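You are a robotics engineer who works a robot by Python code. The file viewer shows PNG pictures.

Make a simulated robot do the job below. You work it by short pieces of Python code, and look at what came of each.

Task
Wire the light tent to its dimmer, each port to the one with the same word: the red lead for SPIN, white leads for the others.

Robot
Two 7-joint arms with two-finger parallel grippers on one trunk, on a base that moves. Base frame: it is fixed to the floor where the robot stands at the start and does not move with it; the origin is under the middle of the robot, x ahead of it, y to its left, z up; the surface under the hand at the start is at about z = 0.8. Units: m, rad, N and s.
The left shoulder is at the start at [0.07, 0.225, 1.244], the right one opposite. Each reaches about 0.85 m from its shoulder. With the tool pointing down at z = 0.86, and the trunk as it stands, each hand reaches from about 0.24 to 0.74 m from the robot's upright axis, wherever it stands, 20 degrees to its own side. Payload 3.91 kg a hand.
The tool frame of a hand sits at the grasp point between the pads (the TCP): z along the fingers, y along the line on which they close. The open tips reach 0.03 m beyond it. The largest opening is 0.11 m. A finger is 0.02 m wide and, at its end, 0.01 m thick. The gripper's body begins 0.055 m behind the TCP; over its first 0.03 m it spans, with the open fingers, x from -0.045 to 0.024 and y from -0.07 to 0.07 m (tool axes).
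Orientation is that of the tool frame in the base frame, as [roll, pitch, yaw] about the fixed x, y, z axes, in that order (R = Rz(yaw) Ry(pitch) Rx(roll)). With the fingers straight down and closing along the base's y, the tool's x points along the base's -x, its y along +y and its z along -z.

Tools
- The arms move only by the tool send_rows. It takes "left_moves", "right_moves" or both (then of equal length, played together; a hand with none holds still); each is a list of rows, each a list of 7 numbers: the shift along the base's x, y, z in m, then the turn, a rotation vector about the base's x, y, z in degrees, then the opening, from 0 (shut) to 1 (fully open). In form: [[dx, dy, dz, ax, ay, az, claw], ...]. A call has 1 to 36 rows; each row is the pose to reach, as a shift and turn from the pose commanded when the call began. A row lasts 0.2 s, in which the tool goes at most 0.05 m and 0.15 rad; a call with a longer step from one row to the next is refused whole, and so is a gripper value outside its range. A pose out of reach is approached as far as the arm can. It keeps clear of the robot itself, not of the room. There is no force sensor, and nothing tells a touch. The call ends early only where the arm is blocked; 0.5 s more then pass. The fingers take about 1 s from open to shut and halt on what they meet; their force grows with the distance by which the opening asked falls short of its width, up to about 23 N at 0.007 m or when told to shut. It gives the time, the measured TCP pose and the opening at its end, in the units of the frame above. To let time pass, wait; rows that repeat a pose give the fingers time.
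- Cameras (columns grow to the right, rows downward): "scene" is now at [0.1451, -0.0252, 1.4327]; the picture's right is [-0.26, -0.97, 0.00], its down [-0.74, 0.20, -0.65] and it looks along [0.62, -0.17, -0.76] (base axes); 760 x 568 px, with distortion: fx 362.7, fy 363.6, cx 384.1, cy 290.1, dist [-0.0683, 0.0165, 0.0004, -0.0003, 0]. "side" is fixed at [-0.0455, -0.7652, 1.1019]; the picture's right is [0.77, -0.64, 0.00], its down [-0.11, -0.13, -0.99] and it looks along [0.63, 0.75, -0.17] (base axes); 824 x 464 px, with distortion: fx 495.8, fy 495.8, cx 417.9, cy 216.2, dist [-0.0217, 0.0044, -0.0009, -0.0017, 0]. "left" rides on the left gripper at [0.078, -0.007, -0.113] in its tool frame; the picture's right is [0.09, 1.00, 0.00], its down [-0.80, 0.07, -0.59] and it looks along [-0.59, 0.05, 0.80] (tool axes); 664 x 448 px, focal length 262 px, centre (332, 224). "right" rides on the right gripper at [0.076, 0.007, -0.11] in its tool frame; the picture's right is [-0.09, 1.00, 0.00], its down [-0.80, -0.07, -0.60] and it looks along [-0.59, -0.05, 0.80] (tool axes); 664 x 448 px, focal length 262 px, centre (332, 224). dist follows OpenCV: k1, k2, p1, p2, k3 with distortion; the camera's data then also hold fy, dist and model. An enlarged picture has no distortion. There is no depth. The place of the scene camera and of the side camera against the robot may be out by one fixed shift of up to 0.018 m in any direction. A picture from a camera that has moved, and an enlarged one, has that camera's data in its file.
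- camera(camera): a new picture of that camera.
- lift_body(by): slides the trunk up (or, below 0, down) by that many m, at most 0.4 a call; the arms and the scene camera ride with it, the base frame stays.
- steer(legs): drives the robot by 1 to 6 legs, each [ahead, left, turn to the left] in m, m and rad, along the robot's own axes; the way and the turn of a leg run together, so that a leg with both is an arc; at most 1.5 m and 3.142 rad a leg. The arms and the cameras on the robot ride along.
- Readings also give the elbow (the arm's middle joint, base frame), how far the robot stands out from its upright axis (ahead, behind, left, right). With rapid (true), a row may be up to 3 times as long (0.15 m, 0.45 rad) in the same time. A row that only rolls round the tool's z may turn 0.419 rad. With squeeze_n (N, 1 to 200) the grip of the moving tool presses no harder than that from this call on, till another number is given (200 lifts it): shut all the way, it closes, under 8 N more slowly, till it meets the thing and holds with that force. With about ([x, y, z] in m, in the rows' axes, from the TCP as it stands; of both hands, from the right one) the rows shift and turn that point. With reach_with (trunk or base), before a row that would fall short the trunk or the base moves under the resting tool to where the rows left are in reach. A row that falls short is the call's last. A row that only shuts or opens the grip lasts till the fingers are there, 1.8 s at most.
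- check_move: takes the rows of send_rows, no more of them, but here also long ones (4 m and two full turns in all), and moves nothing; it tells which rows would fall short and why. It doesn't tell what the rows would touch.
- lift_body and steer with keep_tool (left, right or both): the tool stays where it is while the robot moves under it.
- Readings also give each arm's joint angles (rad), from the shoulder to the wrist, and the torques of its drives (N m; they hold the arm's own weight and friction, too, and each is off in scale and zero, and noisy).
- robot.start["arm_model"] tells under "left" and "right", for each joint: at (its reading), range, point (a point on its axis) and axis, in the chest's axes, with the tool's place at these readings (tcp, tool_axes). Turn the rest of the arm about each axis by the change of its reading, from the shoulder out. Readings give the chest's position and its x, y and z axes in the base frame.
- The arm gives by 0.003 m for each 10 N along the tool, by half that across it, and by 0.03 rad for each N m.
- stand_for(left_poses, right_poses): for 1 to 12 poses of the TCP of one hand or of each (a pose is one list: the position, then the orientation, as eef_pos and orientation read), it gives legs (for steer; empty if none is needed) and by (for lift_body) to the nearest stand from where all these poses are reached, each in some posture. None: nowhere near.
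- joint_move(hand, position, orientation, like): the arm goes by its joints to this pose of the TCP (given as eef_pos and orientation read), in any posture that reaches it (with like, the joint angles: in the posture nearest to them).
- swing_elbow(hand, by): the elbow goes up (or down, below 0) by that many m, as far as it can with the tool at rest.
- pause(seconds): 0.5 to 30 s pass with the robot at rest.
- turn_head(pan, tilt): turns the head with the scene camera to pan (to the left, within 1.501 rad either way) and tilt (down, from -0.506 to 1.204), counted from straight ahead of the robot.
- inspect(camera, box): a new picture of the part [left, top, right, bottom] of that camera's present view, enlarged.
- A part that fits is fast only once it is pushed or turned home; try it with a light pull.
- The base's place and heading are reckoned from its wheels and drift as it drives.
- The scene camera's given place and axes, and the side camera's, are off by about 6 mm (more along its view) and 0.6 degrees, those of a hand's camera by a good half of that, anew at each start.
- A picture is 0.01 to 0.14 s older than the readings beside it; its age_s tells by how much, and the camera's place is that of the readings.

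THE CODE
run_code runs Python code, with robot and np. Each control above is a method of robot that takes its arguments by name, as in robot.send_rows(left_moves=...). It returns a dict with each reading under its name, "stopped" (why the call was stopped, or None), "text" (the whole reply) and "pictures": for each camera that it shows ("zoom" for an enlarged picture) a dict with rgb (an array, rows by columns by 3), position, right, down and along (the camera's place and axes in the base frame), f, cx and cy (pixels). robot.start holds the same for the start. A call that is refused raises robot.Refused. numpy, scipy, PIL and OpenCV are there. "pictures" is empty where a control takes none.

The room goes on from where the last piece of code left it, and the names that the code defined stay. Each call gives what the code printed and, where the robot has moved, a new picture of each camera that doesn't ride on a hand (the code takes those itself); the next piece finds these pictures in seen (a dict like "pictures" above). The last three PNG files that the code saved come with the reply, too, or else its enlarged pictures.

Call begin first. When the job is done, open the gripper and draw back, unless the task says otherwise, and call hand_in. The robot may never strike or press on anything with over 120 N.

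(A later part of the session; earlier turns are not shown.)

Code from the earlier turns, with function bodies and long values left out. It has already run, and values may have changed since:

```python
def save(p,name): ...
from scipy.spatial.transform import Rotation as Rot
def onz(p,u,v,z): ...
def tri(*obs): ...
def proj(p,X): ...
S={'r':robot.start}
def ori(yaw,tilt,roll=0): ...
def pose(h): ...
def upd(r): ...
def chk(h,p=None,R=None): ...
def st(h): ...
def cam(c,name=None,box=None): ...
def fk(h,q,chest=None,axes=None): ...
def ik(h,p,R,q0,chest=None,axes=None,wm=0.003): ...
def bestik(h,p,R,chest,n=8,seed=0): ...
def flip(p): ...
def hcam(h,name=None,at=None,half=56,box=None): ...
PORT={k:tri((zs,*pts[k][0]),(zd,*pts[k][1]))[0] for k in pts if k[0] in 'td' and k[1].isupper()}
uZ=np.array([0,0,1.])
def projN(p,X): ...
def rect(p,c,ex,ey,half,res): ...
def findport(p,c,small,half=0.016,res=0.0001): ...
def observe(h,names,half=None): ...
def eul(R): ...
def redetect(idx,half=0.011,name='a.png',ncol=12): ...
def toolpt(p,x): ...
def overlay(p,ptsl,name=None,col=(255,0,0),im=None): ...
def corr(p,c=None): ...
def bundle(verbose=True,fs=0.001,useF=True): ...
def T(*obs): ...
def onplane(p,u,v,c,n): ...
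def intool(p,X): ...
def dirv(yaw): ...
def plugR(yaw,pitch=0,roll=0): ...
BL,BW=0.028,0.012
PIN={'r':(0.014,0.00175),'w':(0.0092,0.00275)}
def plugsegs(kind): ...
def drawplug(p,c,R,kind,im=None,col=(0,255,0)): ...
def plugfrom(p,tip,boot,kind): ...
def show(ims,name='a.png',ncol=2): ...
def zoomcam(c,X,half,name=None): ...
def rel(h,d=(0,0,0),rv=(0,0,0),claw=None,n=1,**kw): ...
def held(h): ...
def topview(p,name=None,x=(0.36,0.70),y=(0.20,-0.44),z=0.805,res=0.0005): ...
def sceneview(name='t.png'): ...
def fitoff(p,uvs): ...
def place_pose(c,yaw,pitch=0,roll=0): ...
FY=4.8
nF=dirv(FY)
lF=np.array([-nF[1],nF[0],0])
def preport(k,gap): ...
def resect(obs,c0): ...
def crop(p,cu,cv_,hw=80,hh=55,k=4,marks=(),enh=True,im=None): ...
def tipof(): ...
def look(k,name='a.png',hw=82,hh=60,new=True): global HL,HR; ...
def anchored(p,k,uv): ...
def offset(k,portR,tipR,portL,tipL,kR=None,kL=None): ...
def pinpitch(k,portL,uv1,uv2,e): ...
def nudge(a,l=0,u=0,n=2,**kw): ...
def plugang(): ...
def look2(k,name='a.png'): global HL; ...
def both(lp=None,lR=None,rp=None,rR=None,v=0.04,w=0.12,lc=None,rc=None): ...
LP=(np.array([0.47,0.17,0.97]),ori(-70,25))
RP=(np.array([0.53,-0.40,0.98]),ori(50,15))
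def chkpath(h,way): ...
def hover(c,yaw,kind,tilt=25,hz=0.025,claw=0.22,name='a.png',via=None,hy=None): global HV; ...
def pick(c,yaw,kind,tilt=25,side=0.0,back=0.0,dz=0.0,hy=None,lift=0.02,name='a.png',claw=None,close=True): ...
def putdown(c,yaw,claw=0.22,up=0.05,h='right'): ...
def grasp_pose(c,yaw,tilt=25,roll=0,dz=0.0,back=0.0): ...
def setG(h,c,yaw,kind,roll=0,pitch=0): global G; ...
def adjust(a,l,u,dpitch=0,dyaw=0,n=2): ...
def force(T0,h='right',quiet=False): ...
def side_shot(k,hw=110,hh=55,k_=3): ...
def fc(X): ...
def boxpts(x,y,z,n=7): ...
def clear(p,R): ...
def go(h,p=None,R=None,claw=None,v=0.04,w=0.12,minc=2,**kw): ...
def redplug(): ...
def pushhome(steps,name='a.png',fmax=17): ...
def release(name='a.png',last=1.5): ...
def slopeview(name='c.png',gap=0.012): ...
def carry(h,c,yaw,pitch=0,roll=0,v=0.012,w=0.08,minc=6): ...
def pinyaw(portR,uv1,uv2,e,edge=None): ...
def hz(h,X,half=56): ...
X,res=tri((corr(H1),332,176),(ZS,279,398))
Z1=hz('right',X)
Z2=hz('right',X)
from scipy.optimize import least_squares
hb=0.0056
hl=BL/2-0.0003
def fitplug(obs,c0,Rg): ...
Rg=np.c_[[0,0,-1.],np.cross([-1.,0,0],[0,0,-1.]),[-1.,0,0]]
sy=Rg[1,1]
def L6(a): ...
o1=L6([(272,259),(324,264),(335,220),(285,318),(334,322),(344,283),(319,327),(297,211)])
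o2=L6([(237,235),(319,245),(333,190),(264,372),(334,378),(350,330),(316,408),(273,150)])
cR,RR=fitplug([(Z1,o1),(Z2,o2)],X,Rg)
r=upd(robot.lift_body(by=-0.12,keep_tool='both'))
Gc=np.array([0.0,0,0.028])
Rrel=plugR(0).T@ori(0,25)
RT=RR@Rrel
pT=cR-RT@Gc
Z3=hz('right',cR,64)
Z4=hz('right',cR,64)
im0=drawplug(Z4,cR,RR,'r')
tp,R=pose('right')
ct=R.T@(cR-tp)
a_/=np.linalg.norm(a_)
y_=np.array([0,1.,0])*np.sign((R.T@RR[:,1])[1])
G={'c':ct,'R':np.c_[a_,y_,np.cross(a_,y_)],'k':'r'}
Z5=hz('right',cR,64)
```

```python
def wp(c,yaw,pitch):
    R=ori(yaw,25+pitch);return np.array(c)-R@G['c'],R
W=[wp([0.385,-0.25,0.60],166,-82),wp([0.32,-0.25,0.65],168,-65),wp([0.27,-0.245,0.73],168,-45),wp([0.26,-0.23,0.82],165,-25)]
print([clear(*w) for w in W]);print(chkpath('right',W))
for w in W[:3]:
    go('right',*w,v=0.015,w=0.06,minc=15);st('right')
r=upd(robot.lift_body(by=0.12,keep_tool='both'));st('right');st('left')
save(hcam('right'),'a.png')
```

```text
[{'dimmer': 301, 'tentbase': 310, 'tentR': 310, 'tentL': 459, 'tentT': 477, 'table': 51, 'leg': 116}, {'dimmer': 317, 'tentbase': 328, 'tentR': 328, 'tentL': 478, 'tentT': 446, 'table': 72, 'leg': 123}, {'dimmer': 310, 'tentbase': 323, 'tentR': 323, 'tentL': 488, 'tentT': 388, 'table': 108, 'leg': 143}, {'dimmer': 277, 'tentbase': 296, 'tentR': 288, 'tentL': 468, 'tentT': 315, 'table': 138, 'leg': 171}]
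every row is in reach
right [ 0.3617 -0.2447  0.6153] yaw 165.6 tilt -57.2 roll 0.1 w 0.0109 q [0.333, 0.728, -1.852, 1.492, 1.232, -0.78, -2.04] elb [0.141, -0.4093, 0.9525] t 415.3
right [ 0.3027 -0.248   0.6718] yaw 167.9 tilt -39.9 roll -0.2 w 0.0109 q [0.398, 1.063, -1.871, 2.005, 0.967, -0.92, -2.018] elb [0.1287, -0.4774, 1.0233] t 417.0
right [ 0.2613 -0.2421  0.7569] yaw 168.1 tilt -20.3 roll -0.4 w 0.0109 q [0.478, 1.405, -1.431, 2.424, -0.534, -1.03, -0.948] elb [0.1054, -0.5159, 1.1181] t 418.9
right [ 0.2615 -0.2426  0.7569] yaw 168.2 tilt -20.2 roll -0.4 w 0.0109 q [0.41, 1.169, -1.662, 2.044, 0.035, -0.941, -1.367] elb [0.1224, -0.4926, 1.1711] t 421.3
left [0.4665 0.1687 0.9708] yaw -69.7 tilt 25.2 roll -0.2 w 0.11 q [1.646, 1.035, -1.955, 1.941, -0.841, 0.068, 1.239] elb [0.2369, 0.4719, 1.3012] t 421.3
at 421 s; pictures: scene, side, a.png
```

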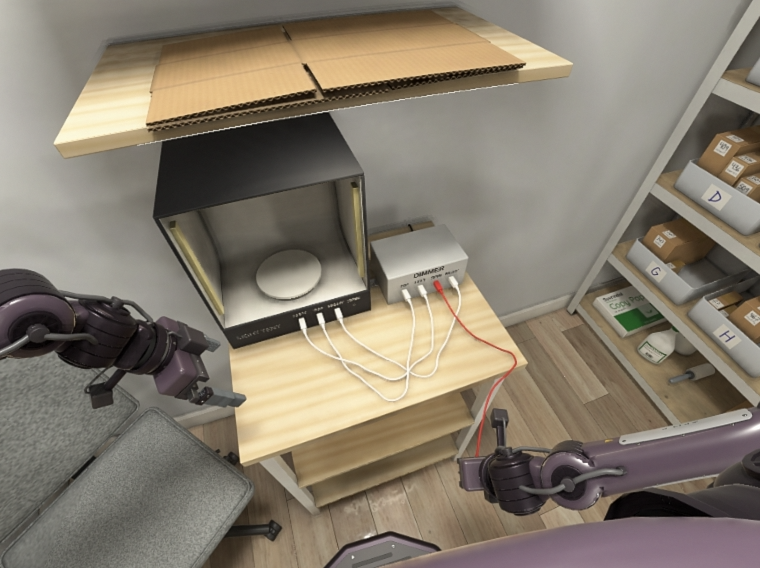

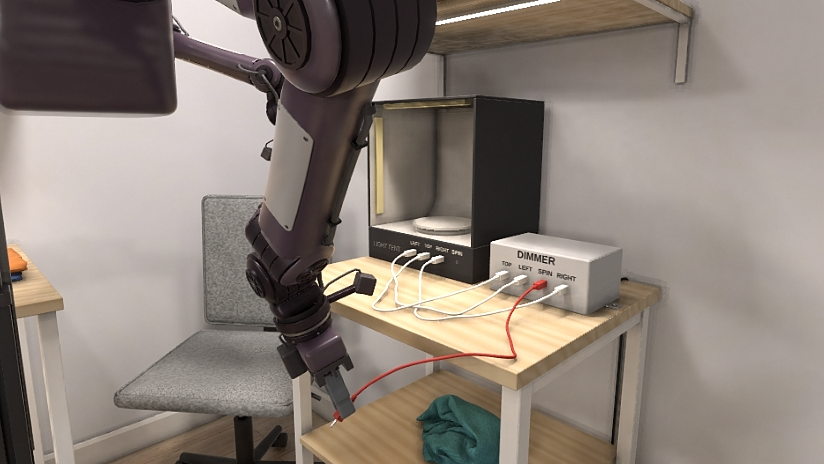

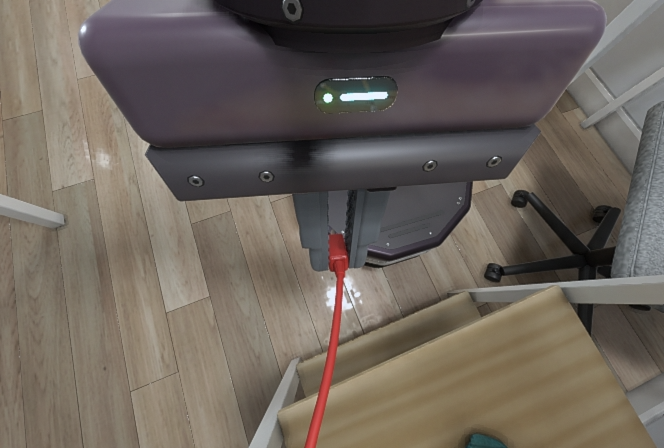

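```python
W=[wp([0.25,-0.22,0.80],165,-28),wp([0.26,-0.18,0.87],150,-12),wp([0.31,-0.13,0.90],120,-5),wp([0.40,-0.085,0.90],80,0),wp([0.50,-0.07,0.895],35,0),wp([0.57,-0.09,0.87],5,0)]
print([min(clear(*w).values()) for w in W]);print(chkpath('right',W))
for w in W[:3]:
    go('right',*w,v=0.015,w=0.08,minc=15);st('right')
save(hcam('right'),'a.png')
```

```text
[134, 157, 168, 164, 96, 59]
every row is in reach
right [ 0.2495 -0.2204  0.828 ] yaw 165.2 tilt -3.2 roll 0.4 w 0.0109 q [0.503, 1.127, -1.299, 2.194, -1.131, -0.794, -0.492] elb [0.1434, -0.4867, 1.1725] t 423.0
right [ 0.2674 -0.1816  0.8967] yaw 149.8 tilt 13.2 roll -0.1 w 0.0109 q [0.923, 1.042, -1.417, 2.204, -1.4, -0.271, 0.049] elb [0.2065, -0.4711, 1.1991] t 424.6
right [ 0.3152 -0.1389  0.9275] yaw 120.1 tilt 20.0 roll -0.0 w 0.0109 q [1.04, 1.007, -1.424, 2.135, -1.269, -0.099, 0.511] elb [0.2253, -0.4667, 1.2113] t 426.3
at 426 s; pictures: scene, side, a.png
```

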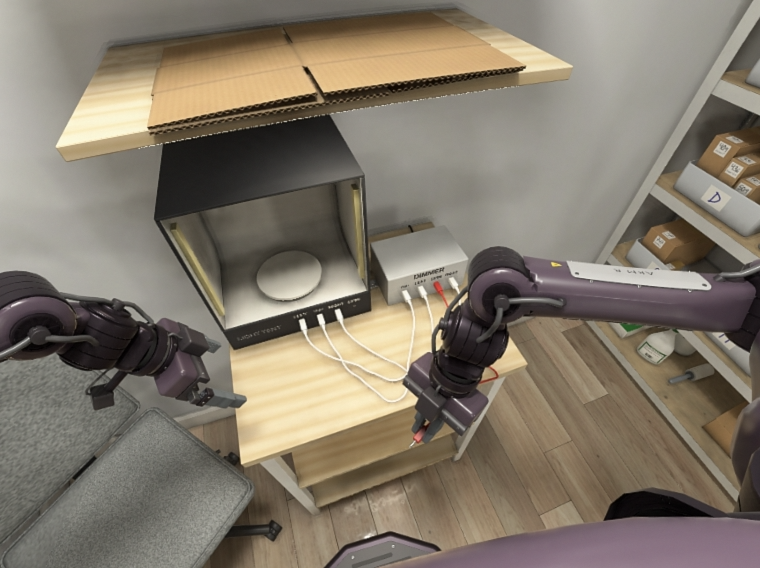

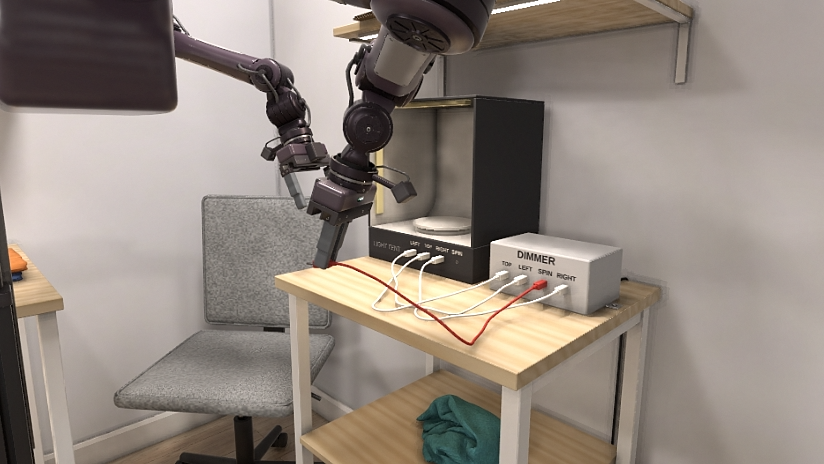

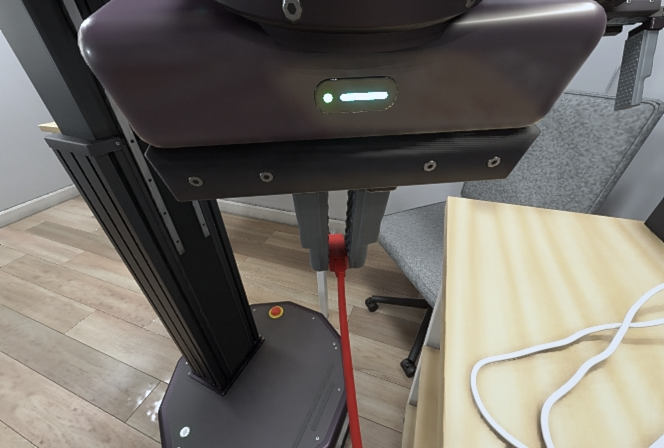

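```python
for w in W[3:]:
    go('right',*w,v=0.015,w=0.08,minc=15);st('right')
KP='tSPIN'
carry('right',preport(KP,0.014),FY);st('right')
go('left',[0.512,PORT[KP][1]+0.17,0.905],ori(-68,30));st('left')
look(KP);save(HR,'b.png');slopeview('c.png',gap=0.014)
```

```text
right [ 0.3974 -0.0983  0.9253] yaw 79.8 tilt 24.9 roll -0.2 w 0.0109 q [0.979, 0.939, -1.354, 2.018, -1.052, -0.239, 1.059] elb [0.2349, -0.4548, 1.1953] t 428.5
right [ 0.4896 -0.0756  0.9187] yaw 34.9 tilt 25.1 roll -0.0 w 0.0109 q [0.972, 0.716, -1.304, 1.827, -1.052, -0.604, 1.752] elb [0.2721, -0.4076, 1.1683] t 431.0
right [ 0.5586 -0.0924  0.8952] yaw 5.5 tilt 25.0 roll 0.2 w 0.0109 q [0.953, 0.536, -1.243, 1.525, -1.082, -0.791, 2.091] elb [0.2888, -0.363, 1.1482] t 432.9
right [ 0.5797 -0.0905  0.8661] yaw 4.4 tilt 25.2 roll -0.2 w 0.0109 q [0.965, 0.482, -1.307, 1.388, -0.958, -0.759, 2.009] elb [0.2996, -0.3461, 1.1458] t 434.2
left [0.5115 0.0819 0.9047] yaw -68.3 tilt 29.6 roll 0.1 w 0.11 q [1.442, 0.726, -1.937, 1.682, -0.627, -0.009, 1.279] elb [0.3043, 0.409, 1.2583] t 435.3
port [350.9 159.3] tip [358.3 212.1]
crop origin 273 126 k 4
port [243.1 223.5] tip [302.  233.7]
crop origin 191 169 k 4
crop origin 200 173 k 4
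at 435 s; pictures: scene, side, a.png, b.png, c.png
```

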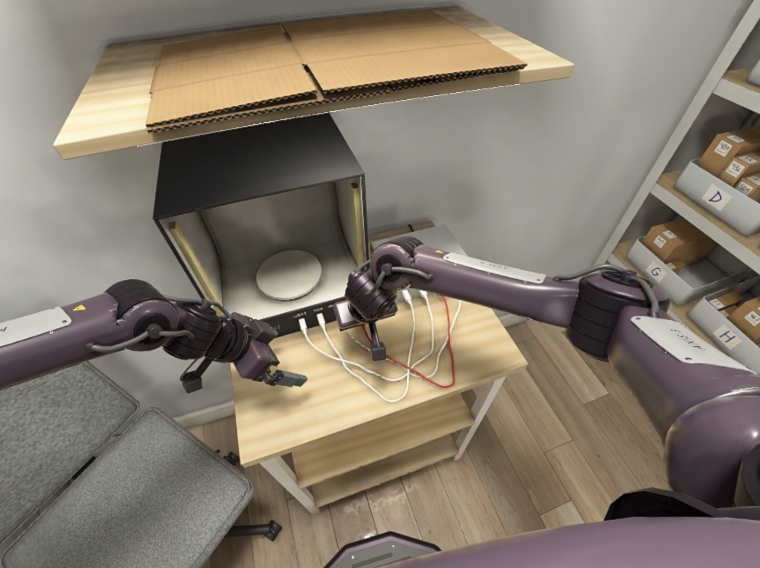

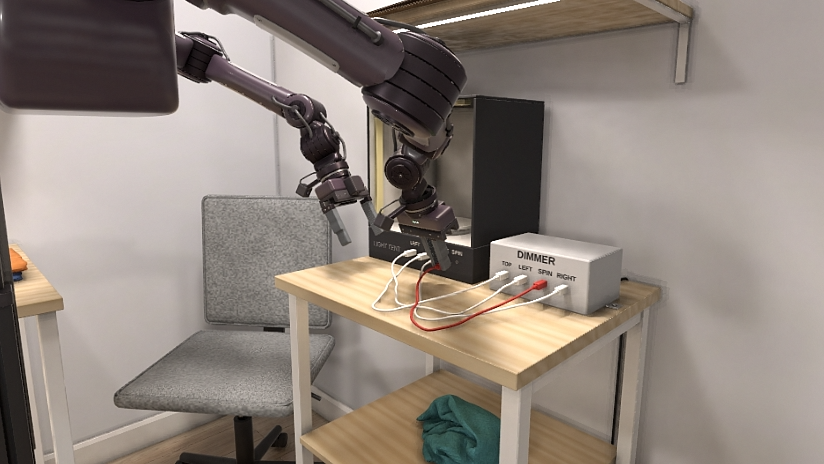

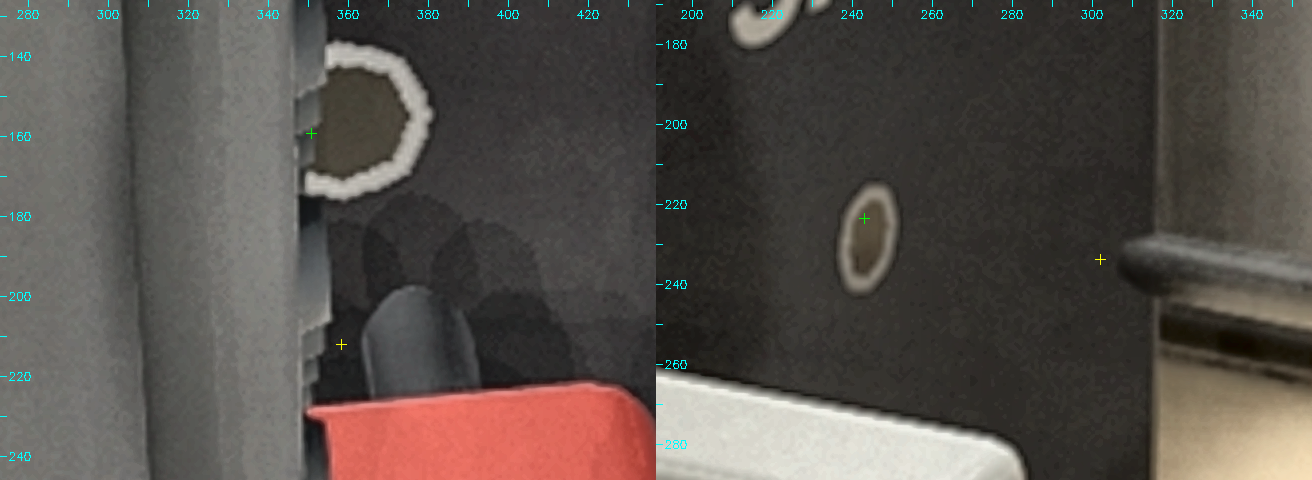

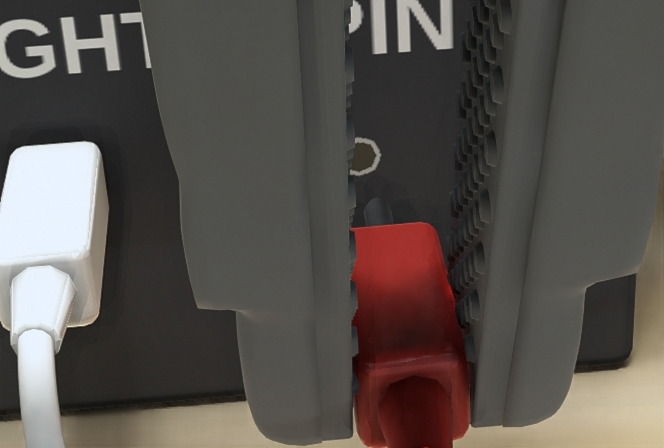

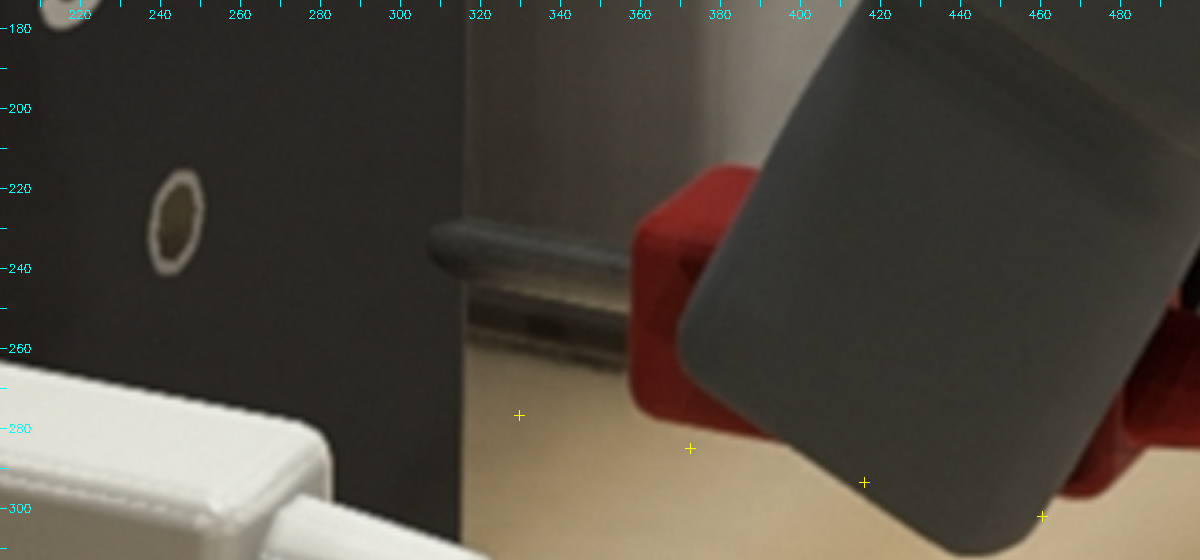

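```python
e=offset(KP,(359,156),(376,205),(244,228.3),(307.8,234.5))
pinpitch(KP,(244,228.3),(363,277.5),(470,297),e+lF*0.006)
pinpitch(KP,(244,228.3),(318,227.5),(357,234.5),e)
a,l,u=e@np.c_[nF,lF,uZ]*1000
adjust(-a-4,-l,-u,dyaw=0.4,n=3)
look(KP);save(HR,'b.png')
```

```text
tip - port: along -15.11 left -0.97 up 0.93 mm; res [0.0, 0.0]
pitch -0.5 deg
pitch -0.1 deg
port [343.8 152.2] tip [318.7 188.4]
crop origin 249 110 k 4
port [244.  223.4] tip [251.9 243.4]
crop origin 166 173 k 4
at 436 s; pictures: scene, side, a.png, b.png
```

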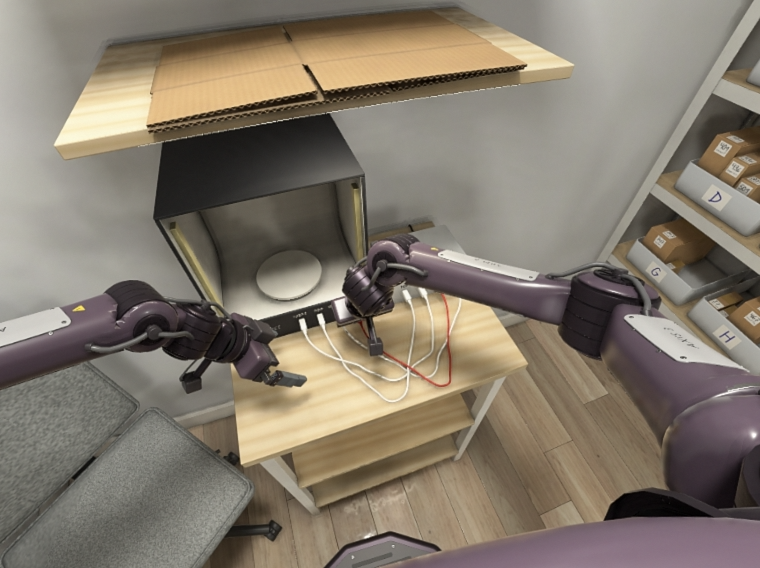

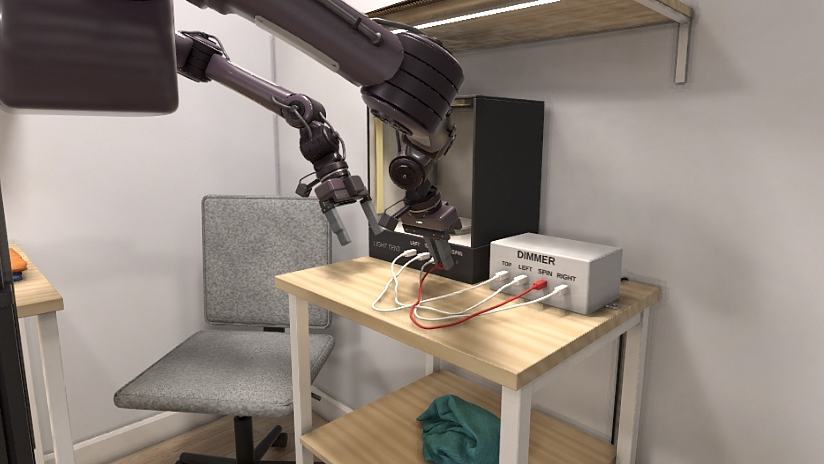

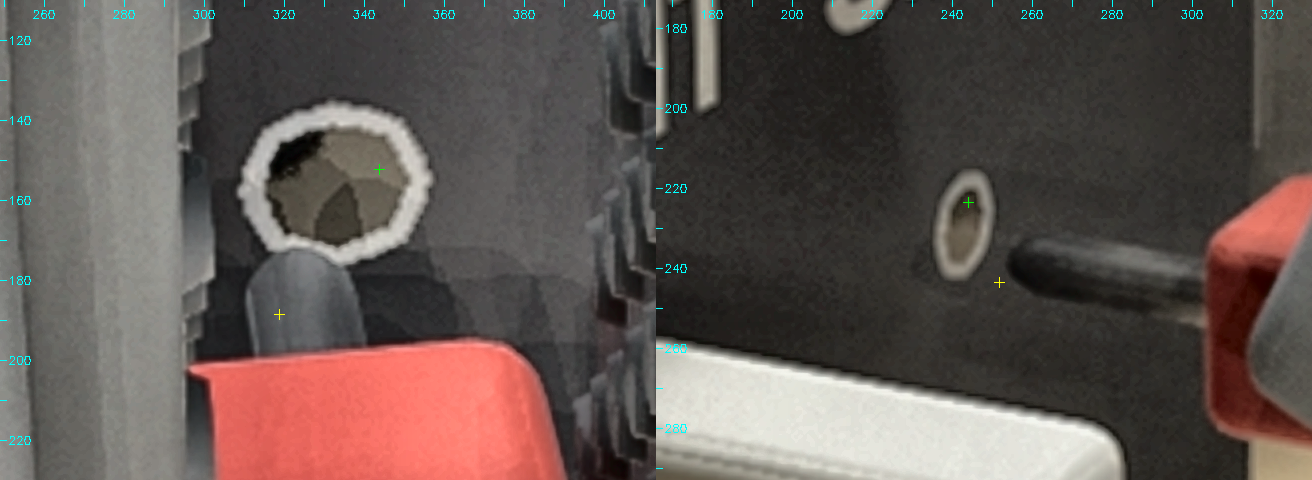

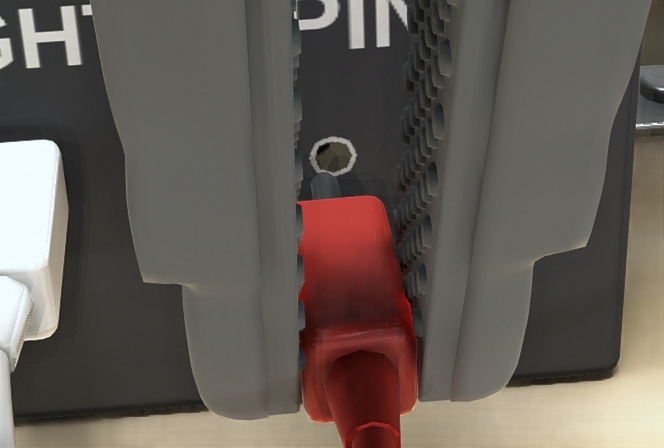

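```python
e=offset(KP,(332.7,155.5),(323.5,179.5),(243.2,229),(255,237.3))
a,l,u=e@np.c_[nF,lF,uZ]*1000
adjust(-a-2.5,-l,-u,n=2)
look(KP)
```

```text
tip - port: along -3.78 left 1.50 up -0.96 mm; res [0.0002, 0.0002]
port [346.9 150.8] tip [344.2 163.2]
crop origin 264 97 k 4
port [244.6 223.5] tip [255.  226.8]
crop origin 168 165 k 4
at 437 s; pictures: scene, side, a.png
```

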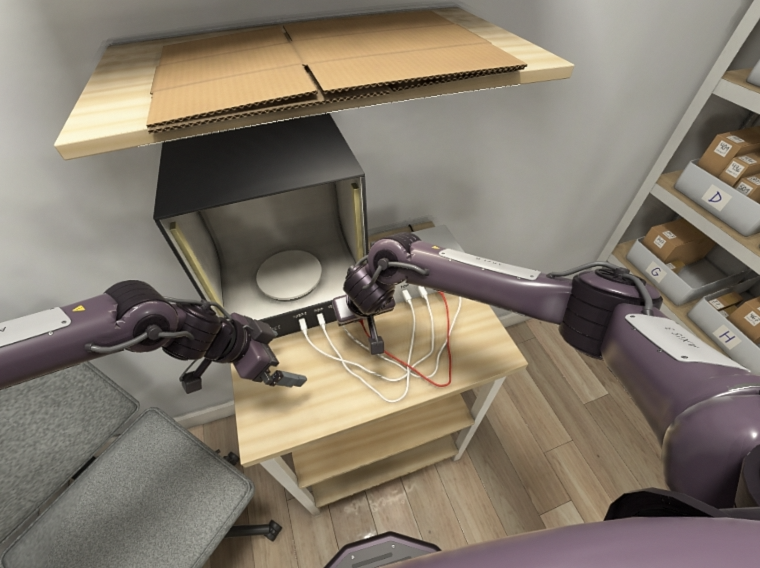

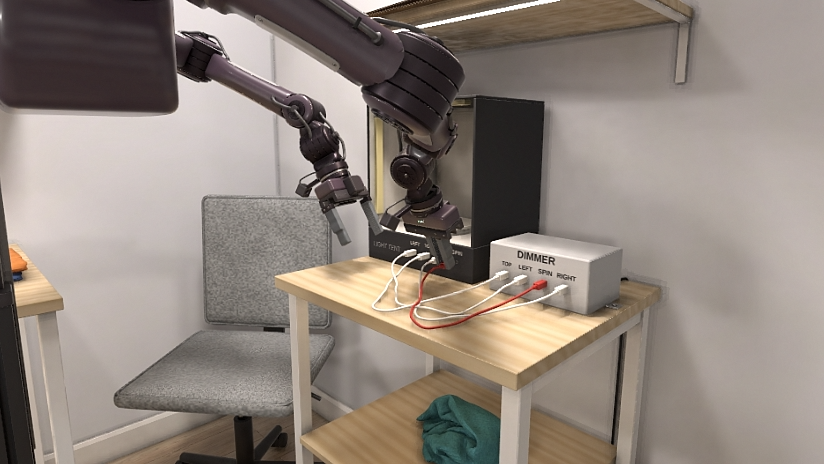

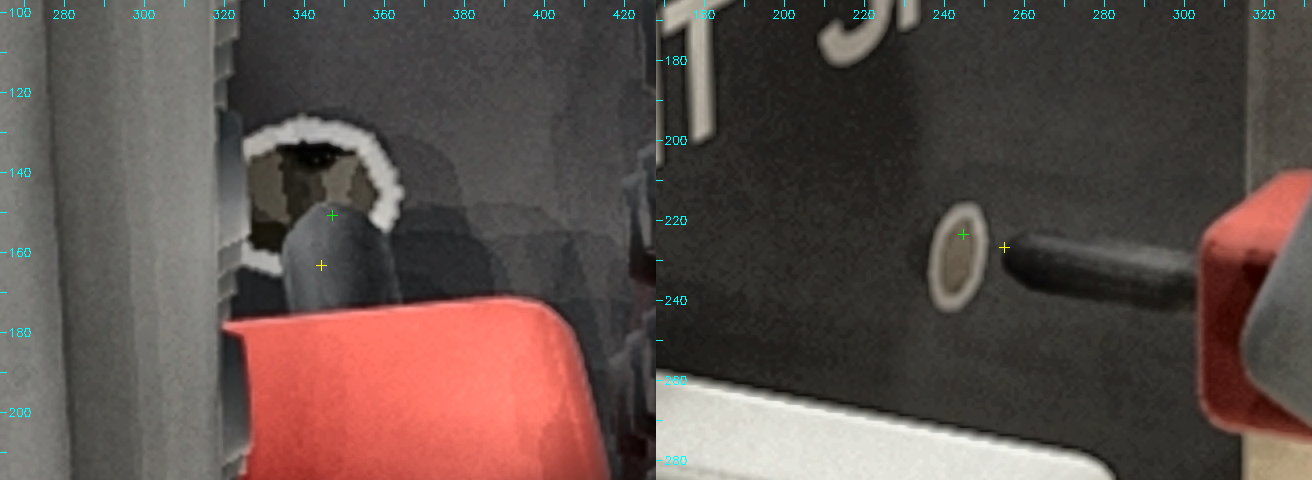

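```python
e=offset(KP,(341,146),(347.3,155),(243.3,229),(255,228.7))
a,l,u=e@np.c_[nF,lF,uZ]*1000
adjust(-a-1.2,-l*0.8,-u*0.8,n=2)
look(KP)
```

```text
tip - port: along -2.61 left -0.59 up 0.25 mm; res [0.0001, 0.0001]
port [349.9 149.8] tip [352.2 164.4]
crop origin 269 97 k 4
port [243.8 223.4] tip [250.6 229.5]
crop origin 165 166 k 4
at 438 s; pictures: scene, side, a.png
```

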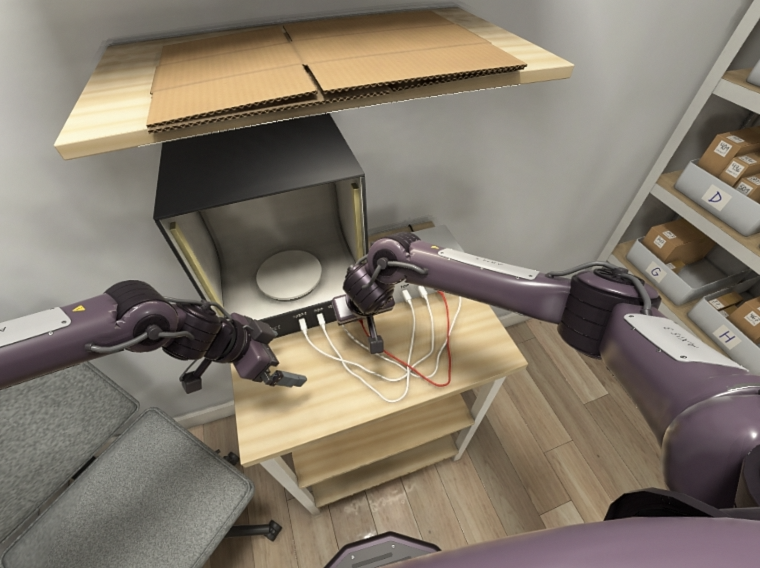

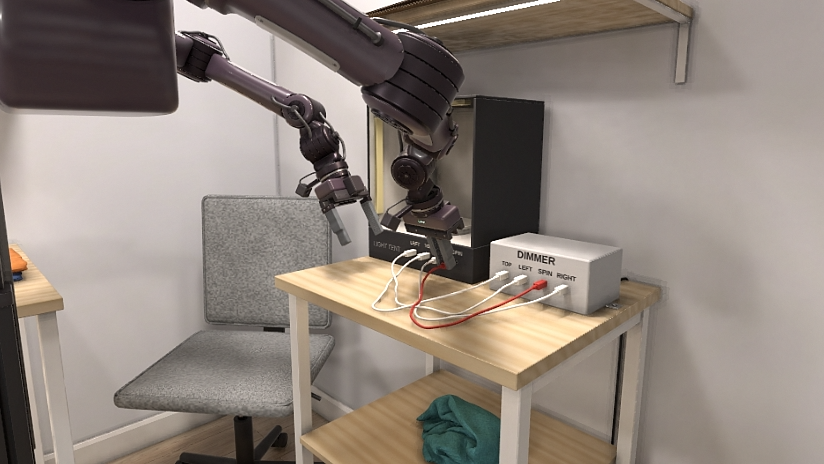

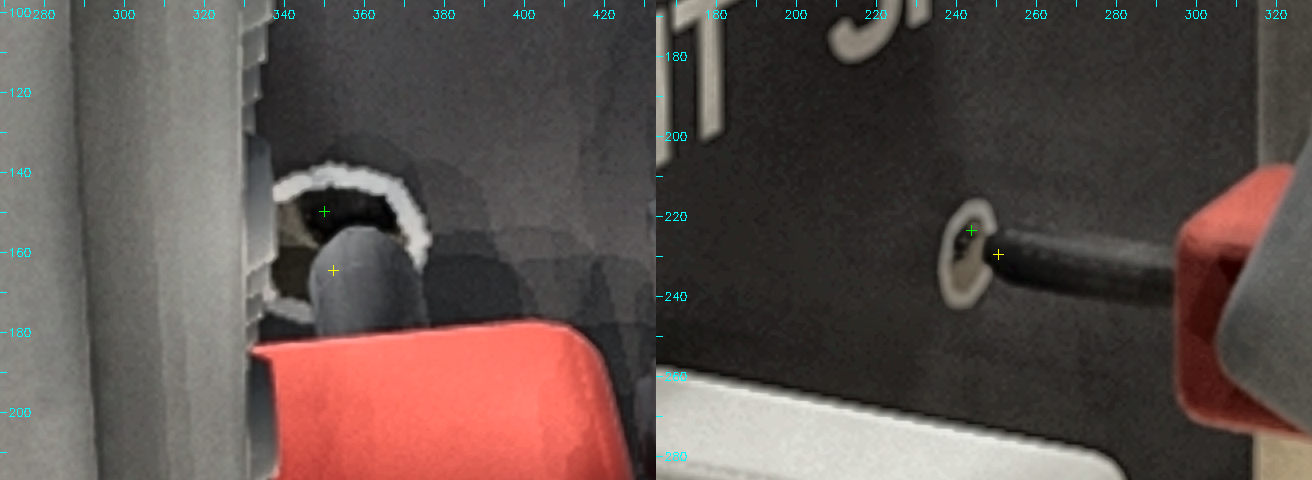

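```python
e=offset(KP,(353,157.5),(360,161),(243,229.2),(247.5,228.3))
a,l,u=e@np.c_[nF,lF,uZ]*1000
T0=np.array(S['r']['right_joint torques'])
nudge(0,-l,-u,n=1)
look(KP,'b.png')
nudge(-a+3,0,0,n=3);force(T0)
look(KP)
```

```text
tip - port: along -0.72 left -0.82 up -0.04 mm; res [0.0001, 0.0001]
port [343.7 150. ] tip [334.8 160.6]
crop origin 257 95 k 4
port [243.8 223.6] tip [247.5 228.7]
crop origin 164 166 k 4
F(along,left,up) [-0.7 -0.4  0.9] tip [ 2.5  0.5 -0.8]
port [351.2 149.3] tip [345.6 145.2]
crop origin 266 87 k 4
port [244.  223.4] tip [232.9 225.7]
crop origin 156 165 k 4
at 439 s; pictures: scene, side, b.png, a.png
```

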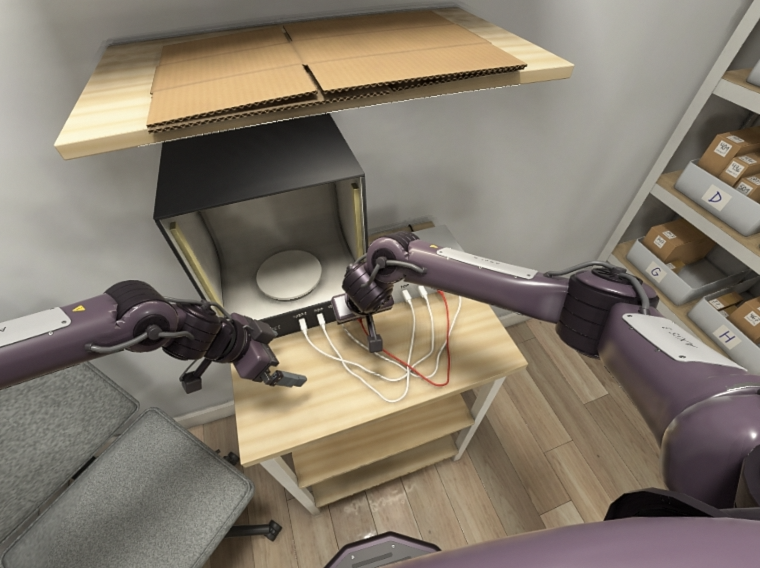

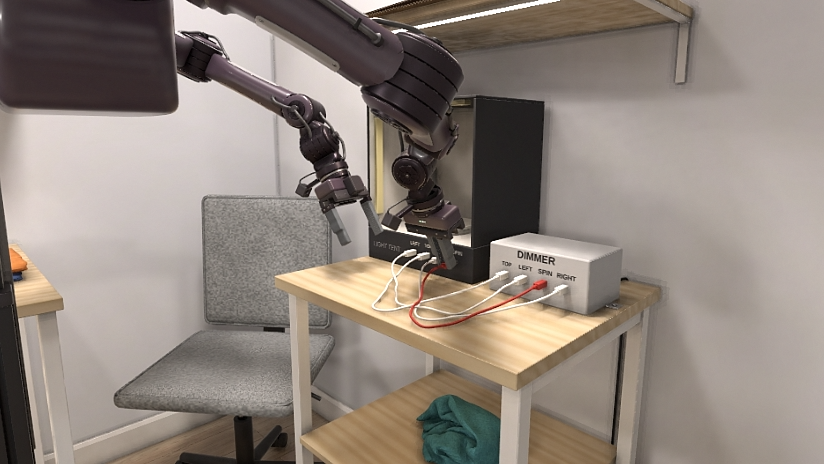

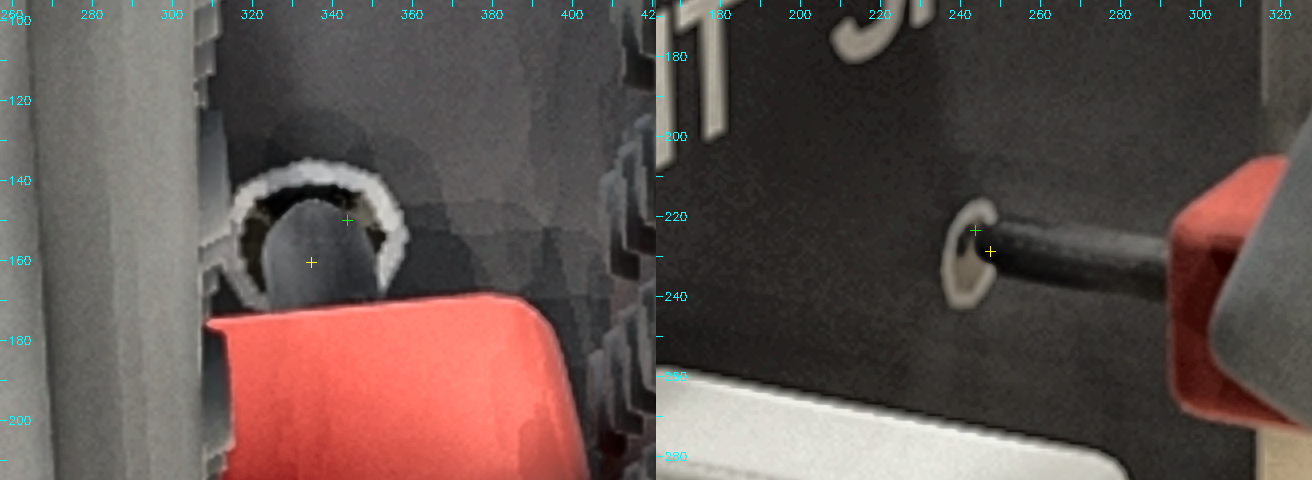

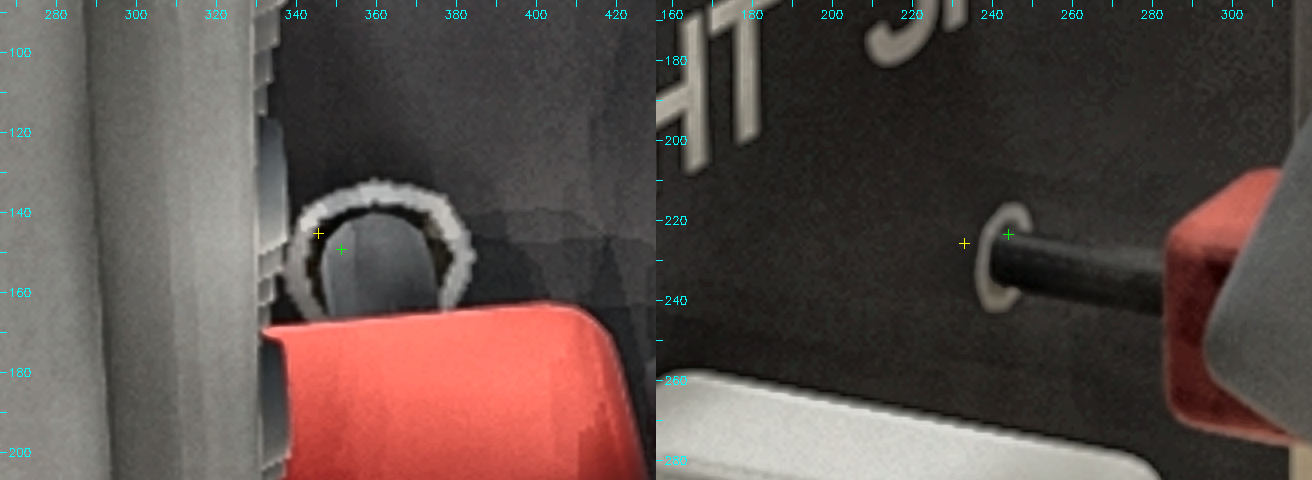

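```python
pushhome((5,4,4,2.5))
```

```text
F(along,left,up) [2.8 0.6 0.1] tip [ 6.4  1.5 -0.7]
crop origin 150 159 k 3
F(along,left,up) [3.8 0.4 1.1] tip [ 8.6  0.9 -2.2]
crop origin 148 157 k 3
F(along,left,up) [12.4  1.8 -1.8] tip [10.6  0.6 -1.6]
crop origin 147 159 k 3
F(along,left,up) [12.6  1.2 -2.3] tip [14.7  2.  -1.4]
crop origin 147 158 k 3
at 442 s; pictures: scene, side, a.png
```

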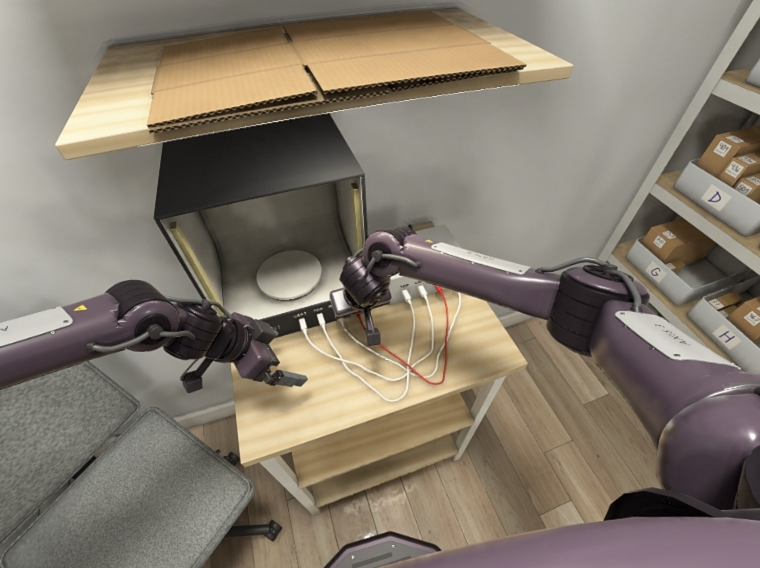

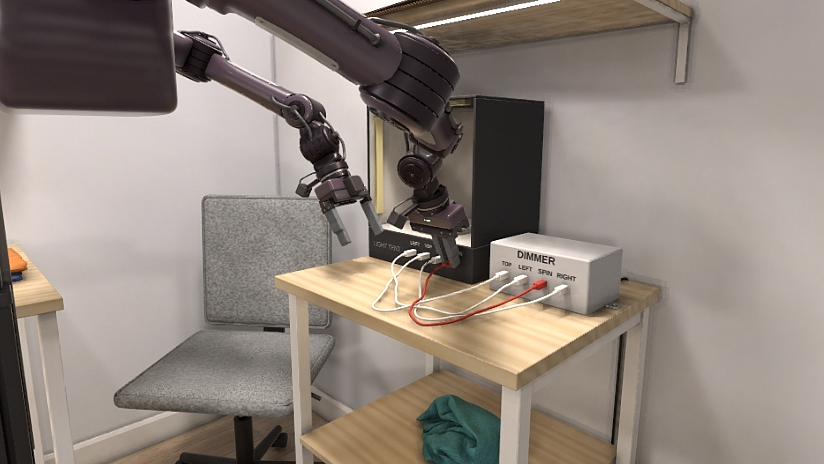

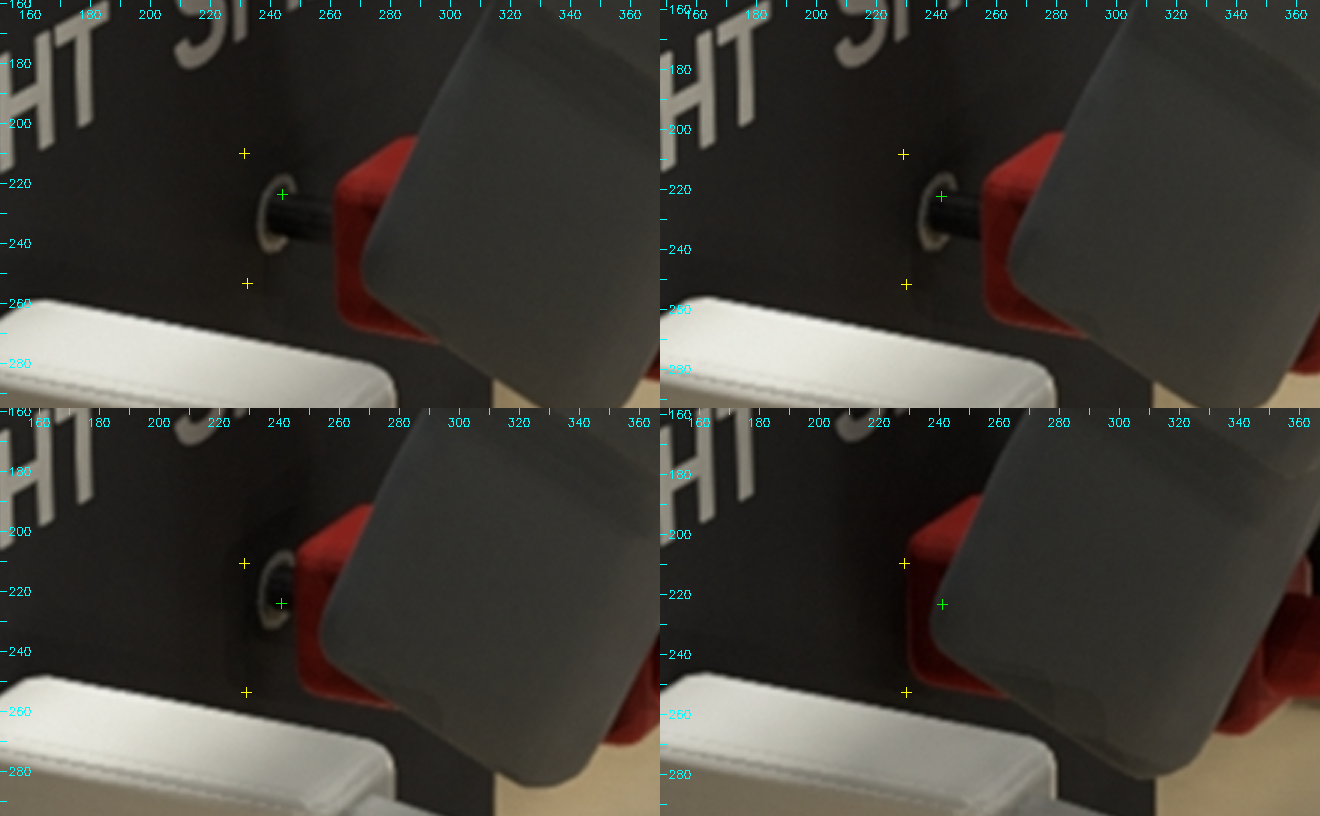

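```python
pushhome((1.2,1.0))
```

```text
F(along,left,up) [14.4  1.5 -2.4] tip [14.7  2.1 -1.4]
crop origin 147 157 k 3
F(along,left,up) [17.   1.7 -2.4] tip [14.7  2.1 -1.4]
crop origin 151 156 k 3
at 443 s; pictures: scene, side, a.png
```

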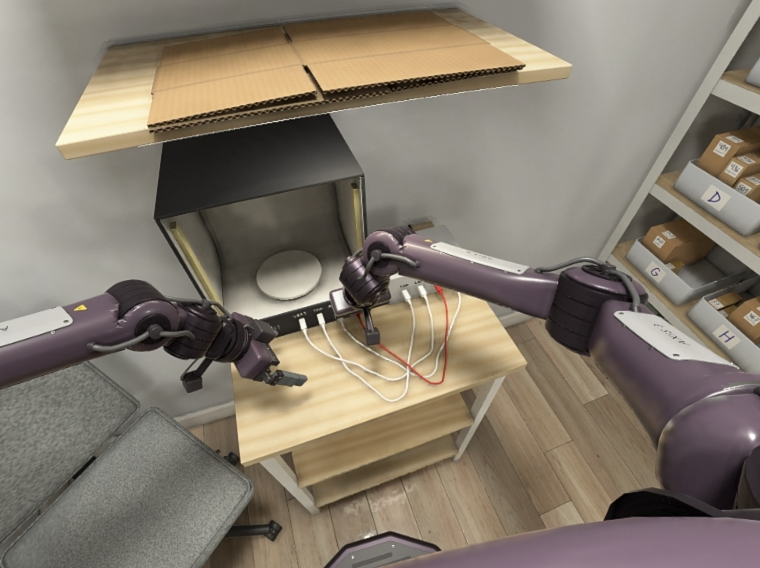

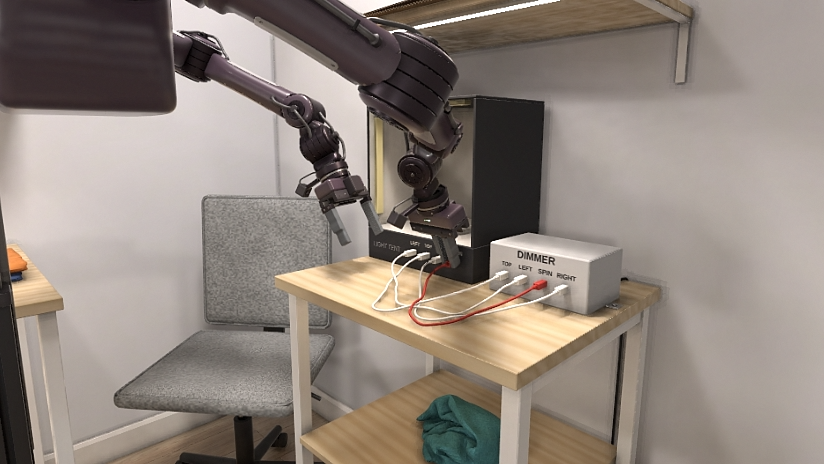

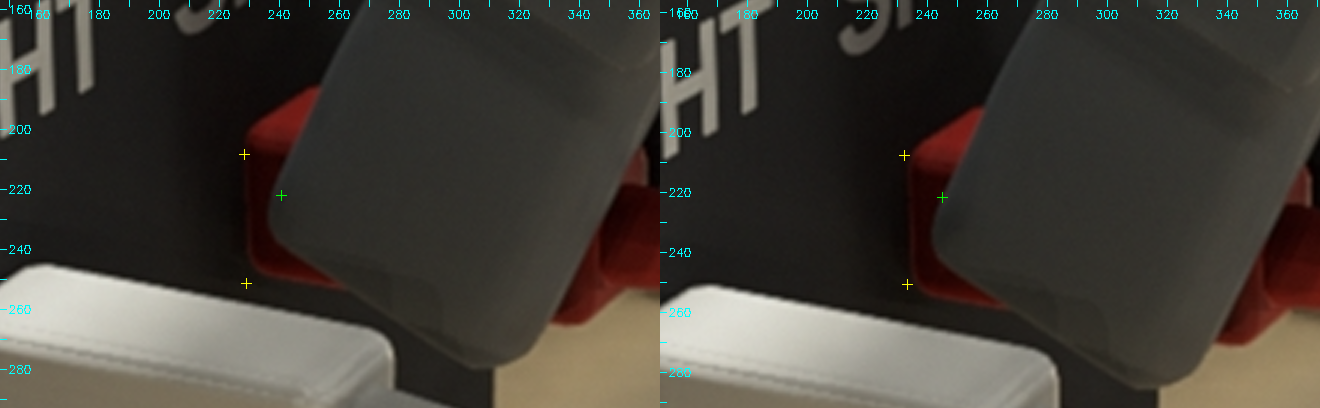

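```python
nudge(-5.5,0,0,n=2);force(T0)
rel('right',claw=0.21)
rel('right',-nF*0.012+uZ*0.03,n=4)
rel('right',-nF*0.05+uZ*0.04,n=4);st('right')
go('right',[0.50,-0.22,0.97],ori(30,20))
go('right',*RP)
save(hcam('left',at=(PORT['tSPIN']+PORT['tTOP'])/2-nF*0.01,half=130),'a.png')
go('left',*LP)
sceneview('b.png')
```

```text
F(along,left,up) [ 4.  -0.2  0.8] tip [14.8  2.2 -1.4]
right [ 0.5489 -0.0922  0.9362] yaw 5.0 tilt 24.8 roll -0.2 w 0.023 q [0.991, 0.543, -1.185, 1.613, -1.271, -0.801, 2.243] elb [0.2948, -0.3632, 1.159] t 447.2
at 452 s; pictures: scene, side, a.png, b.png
```

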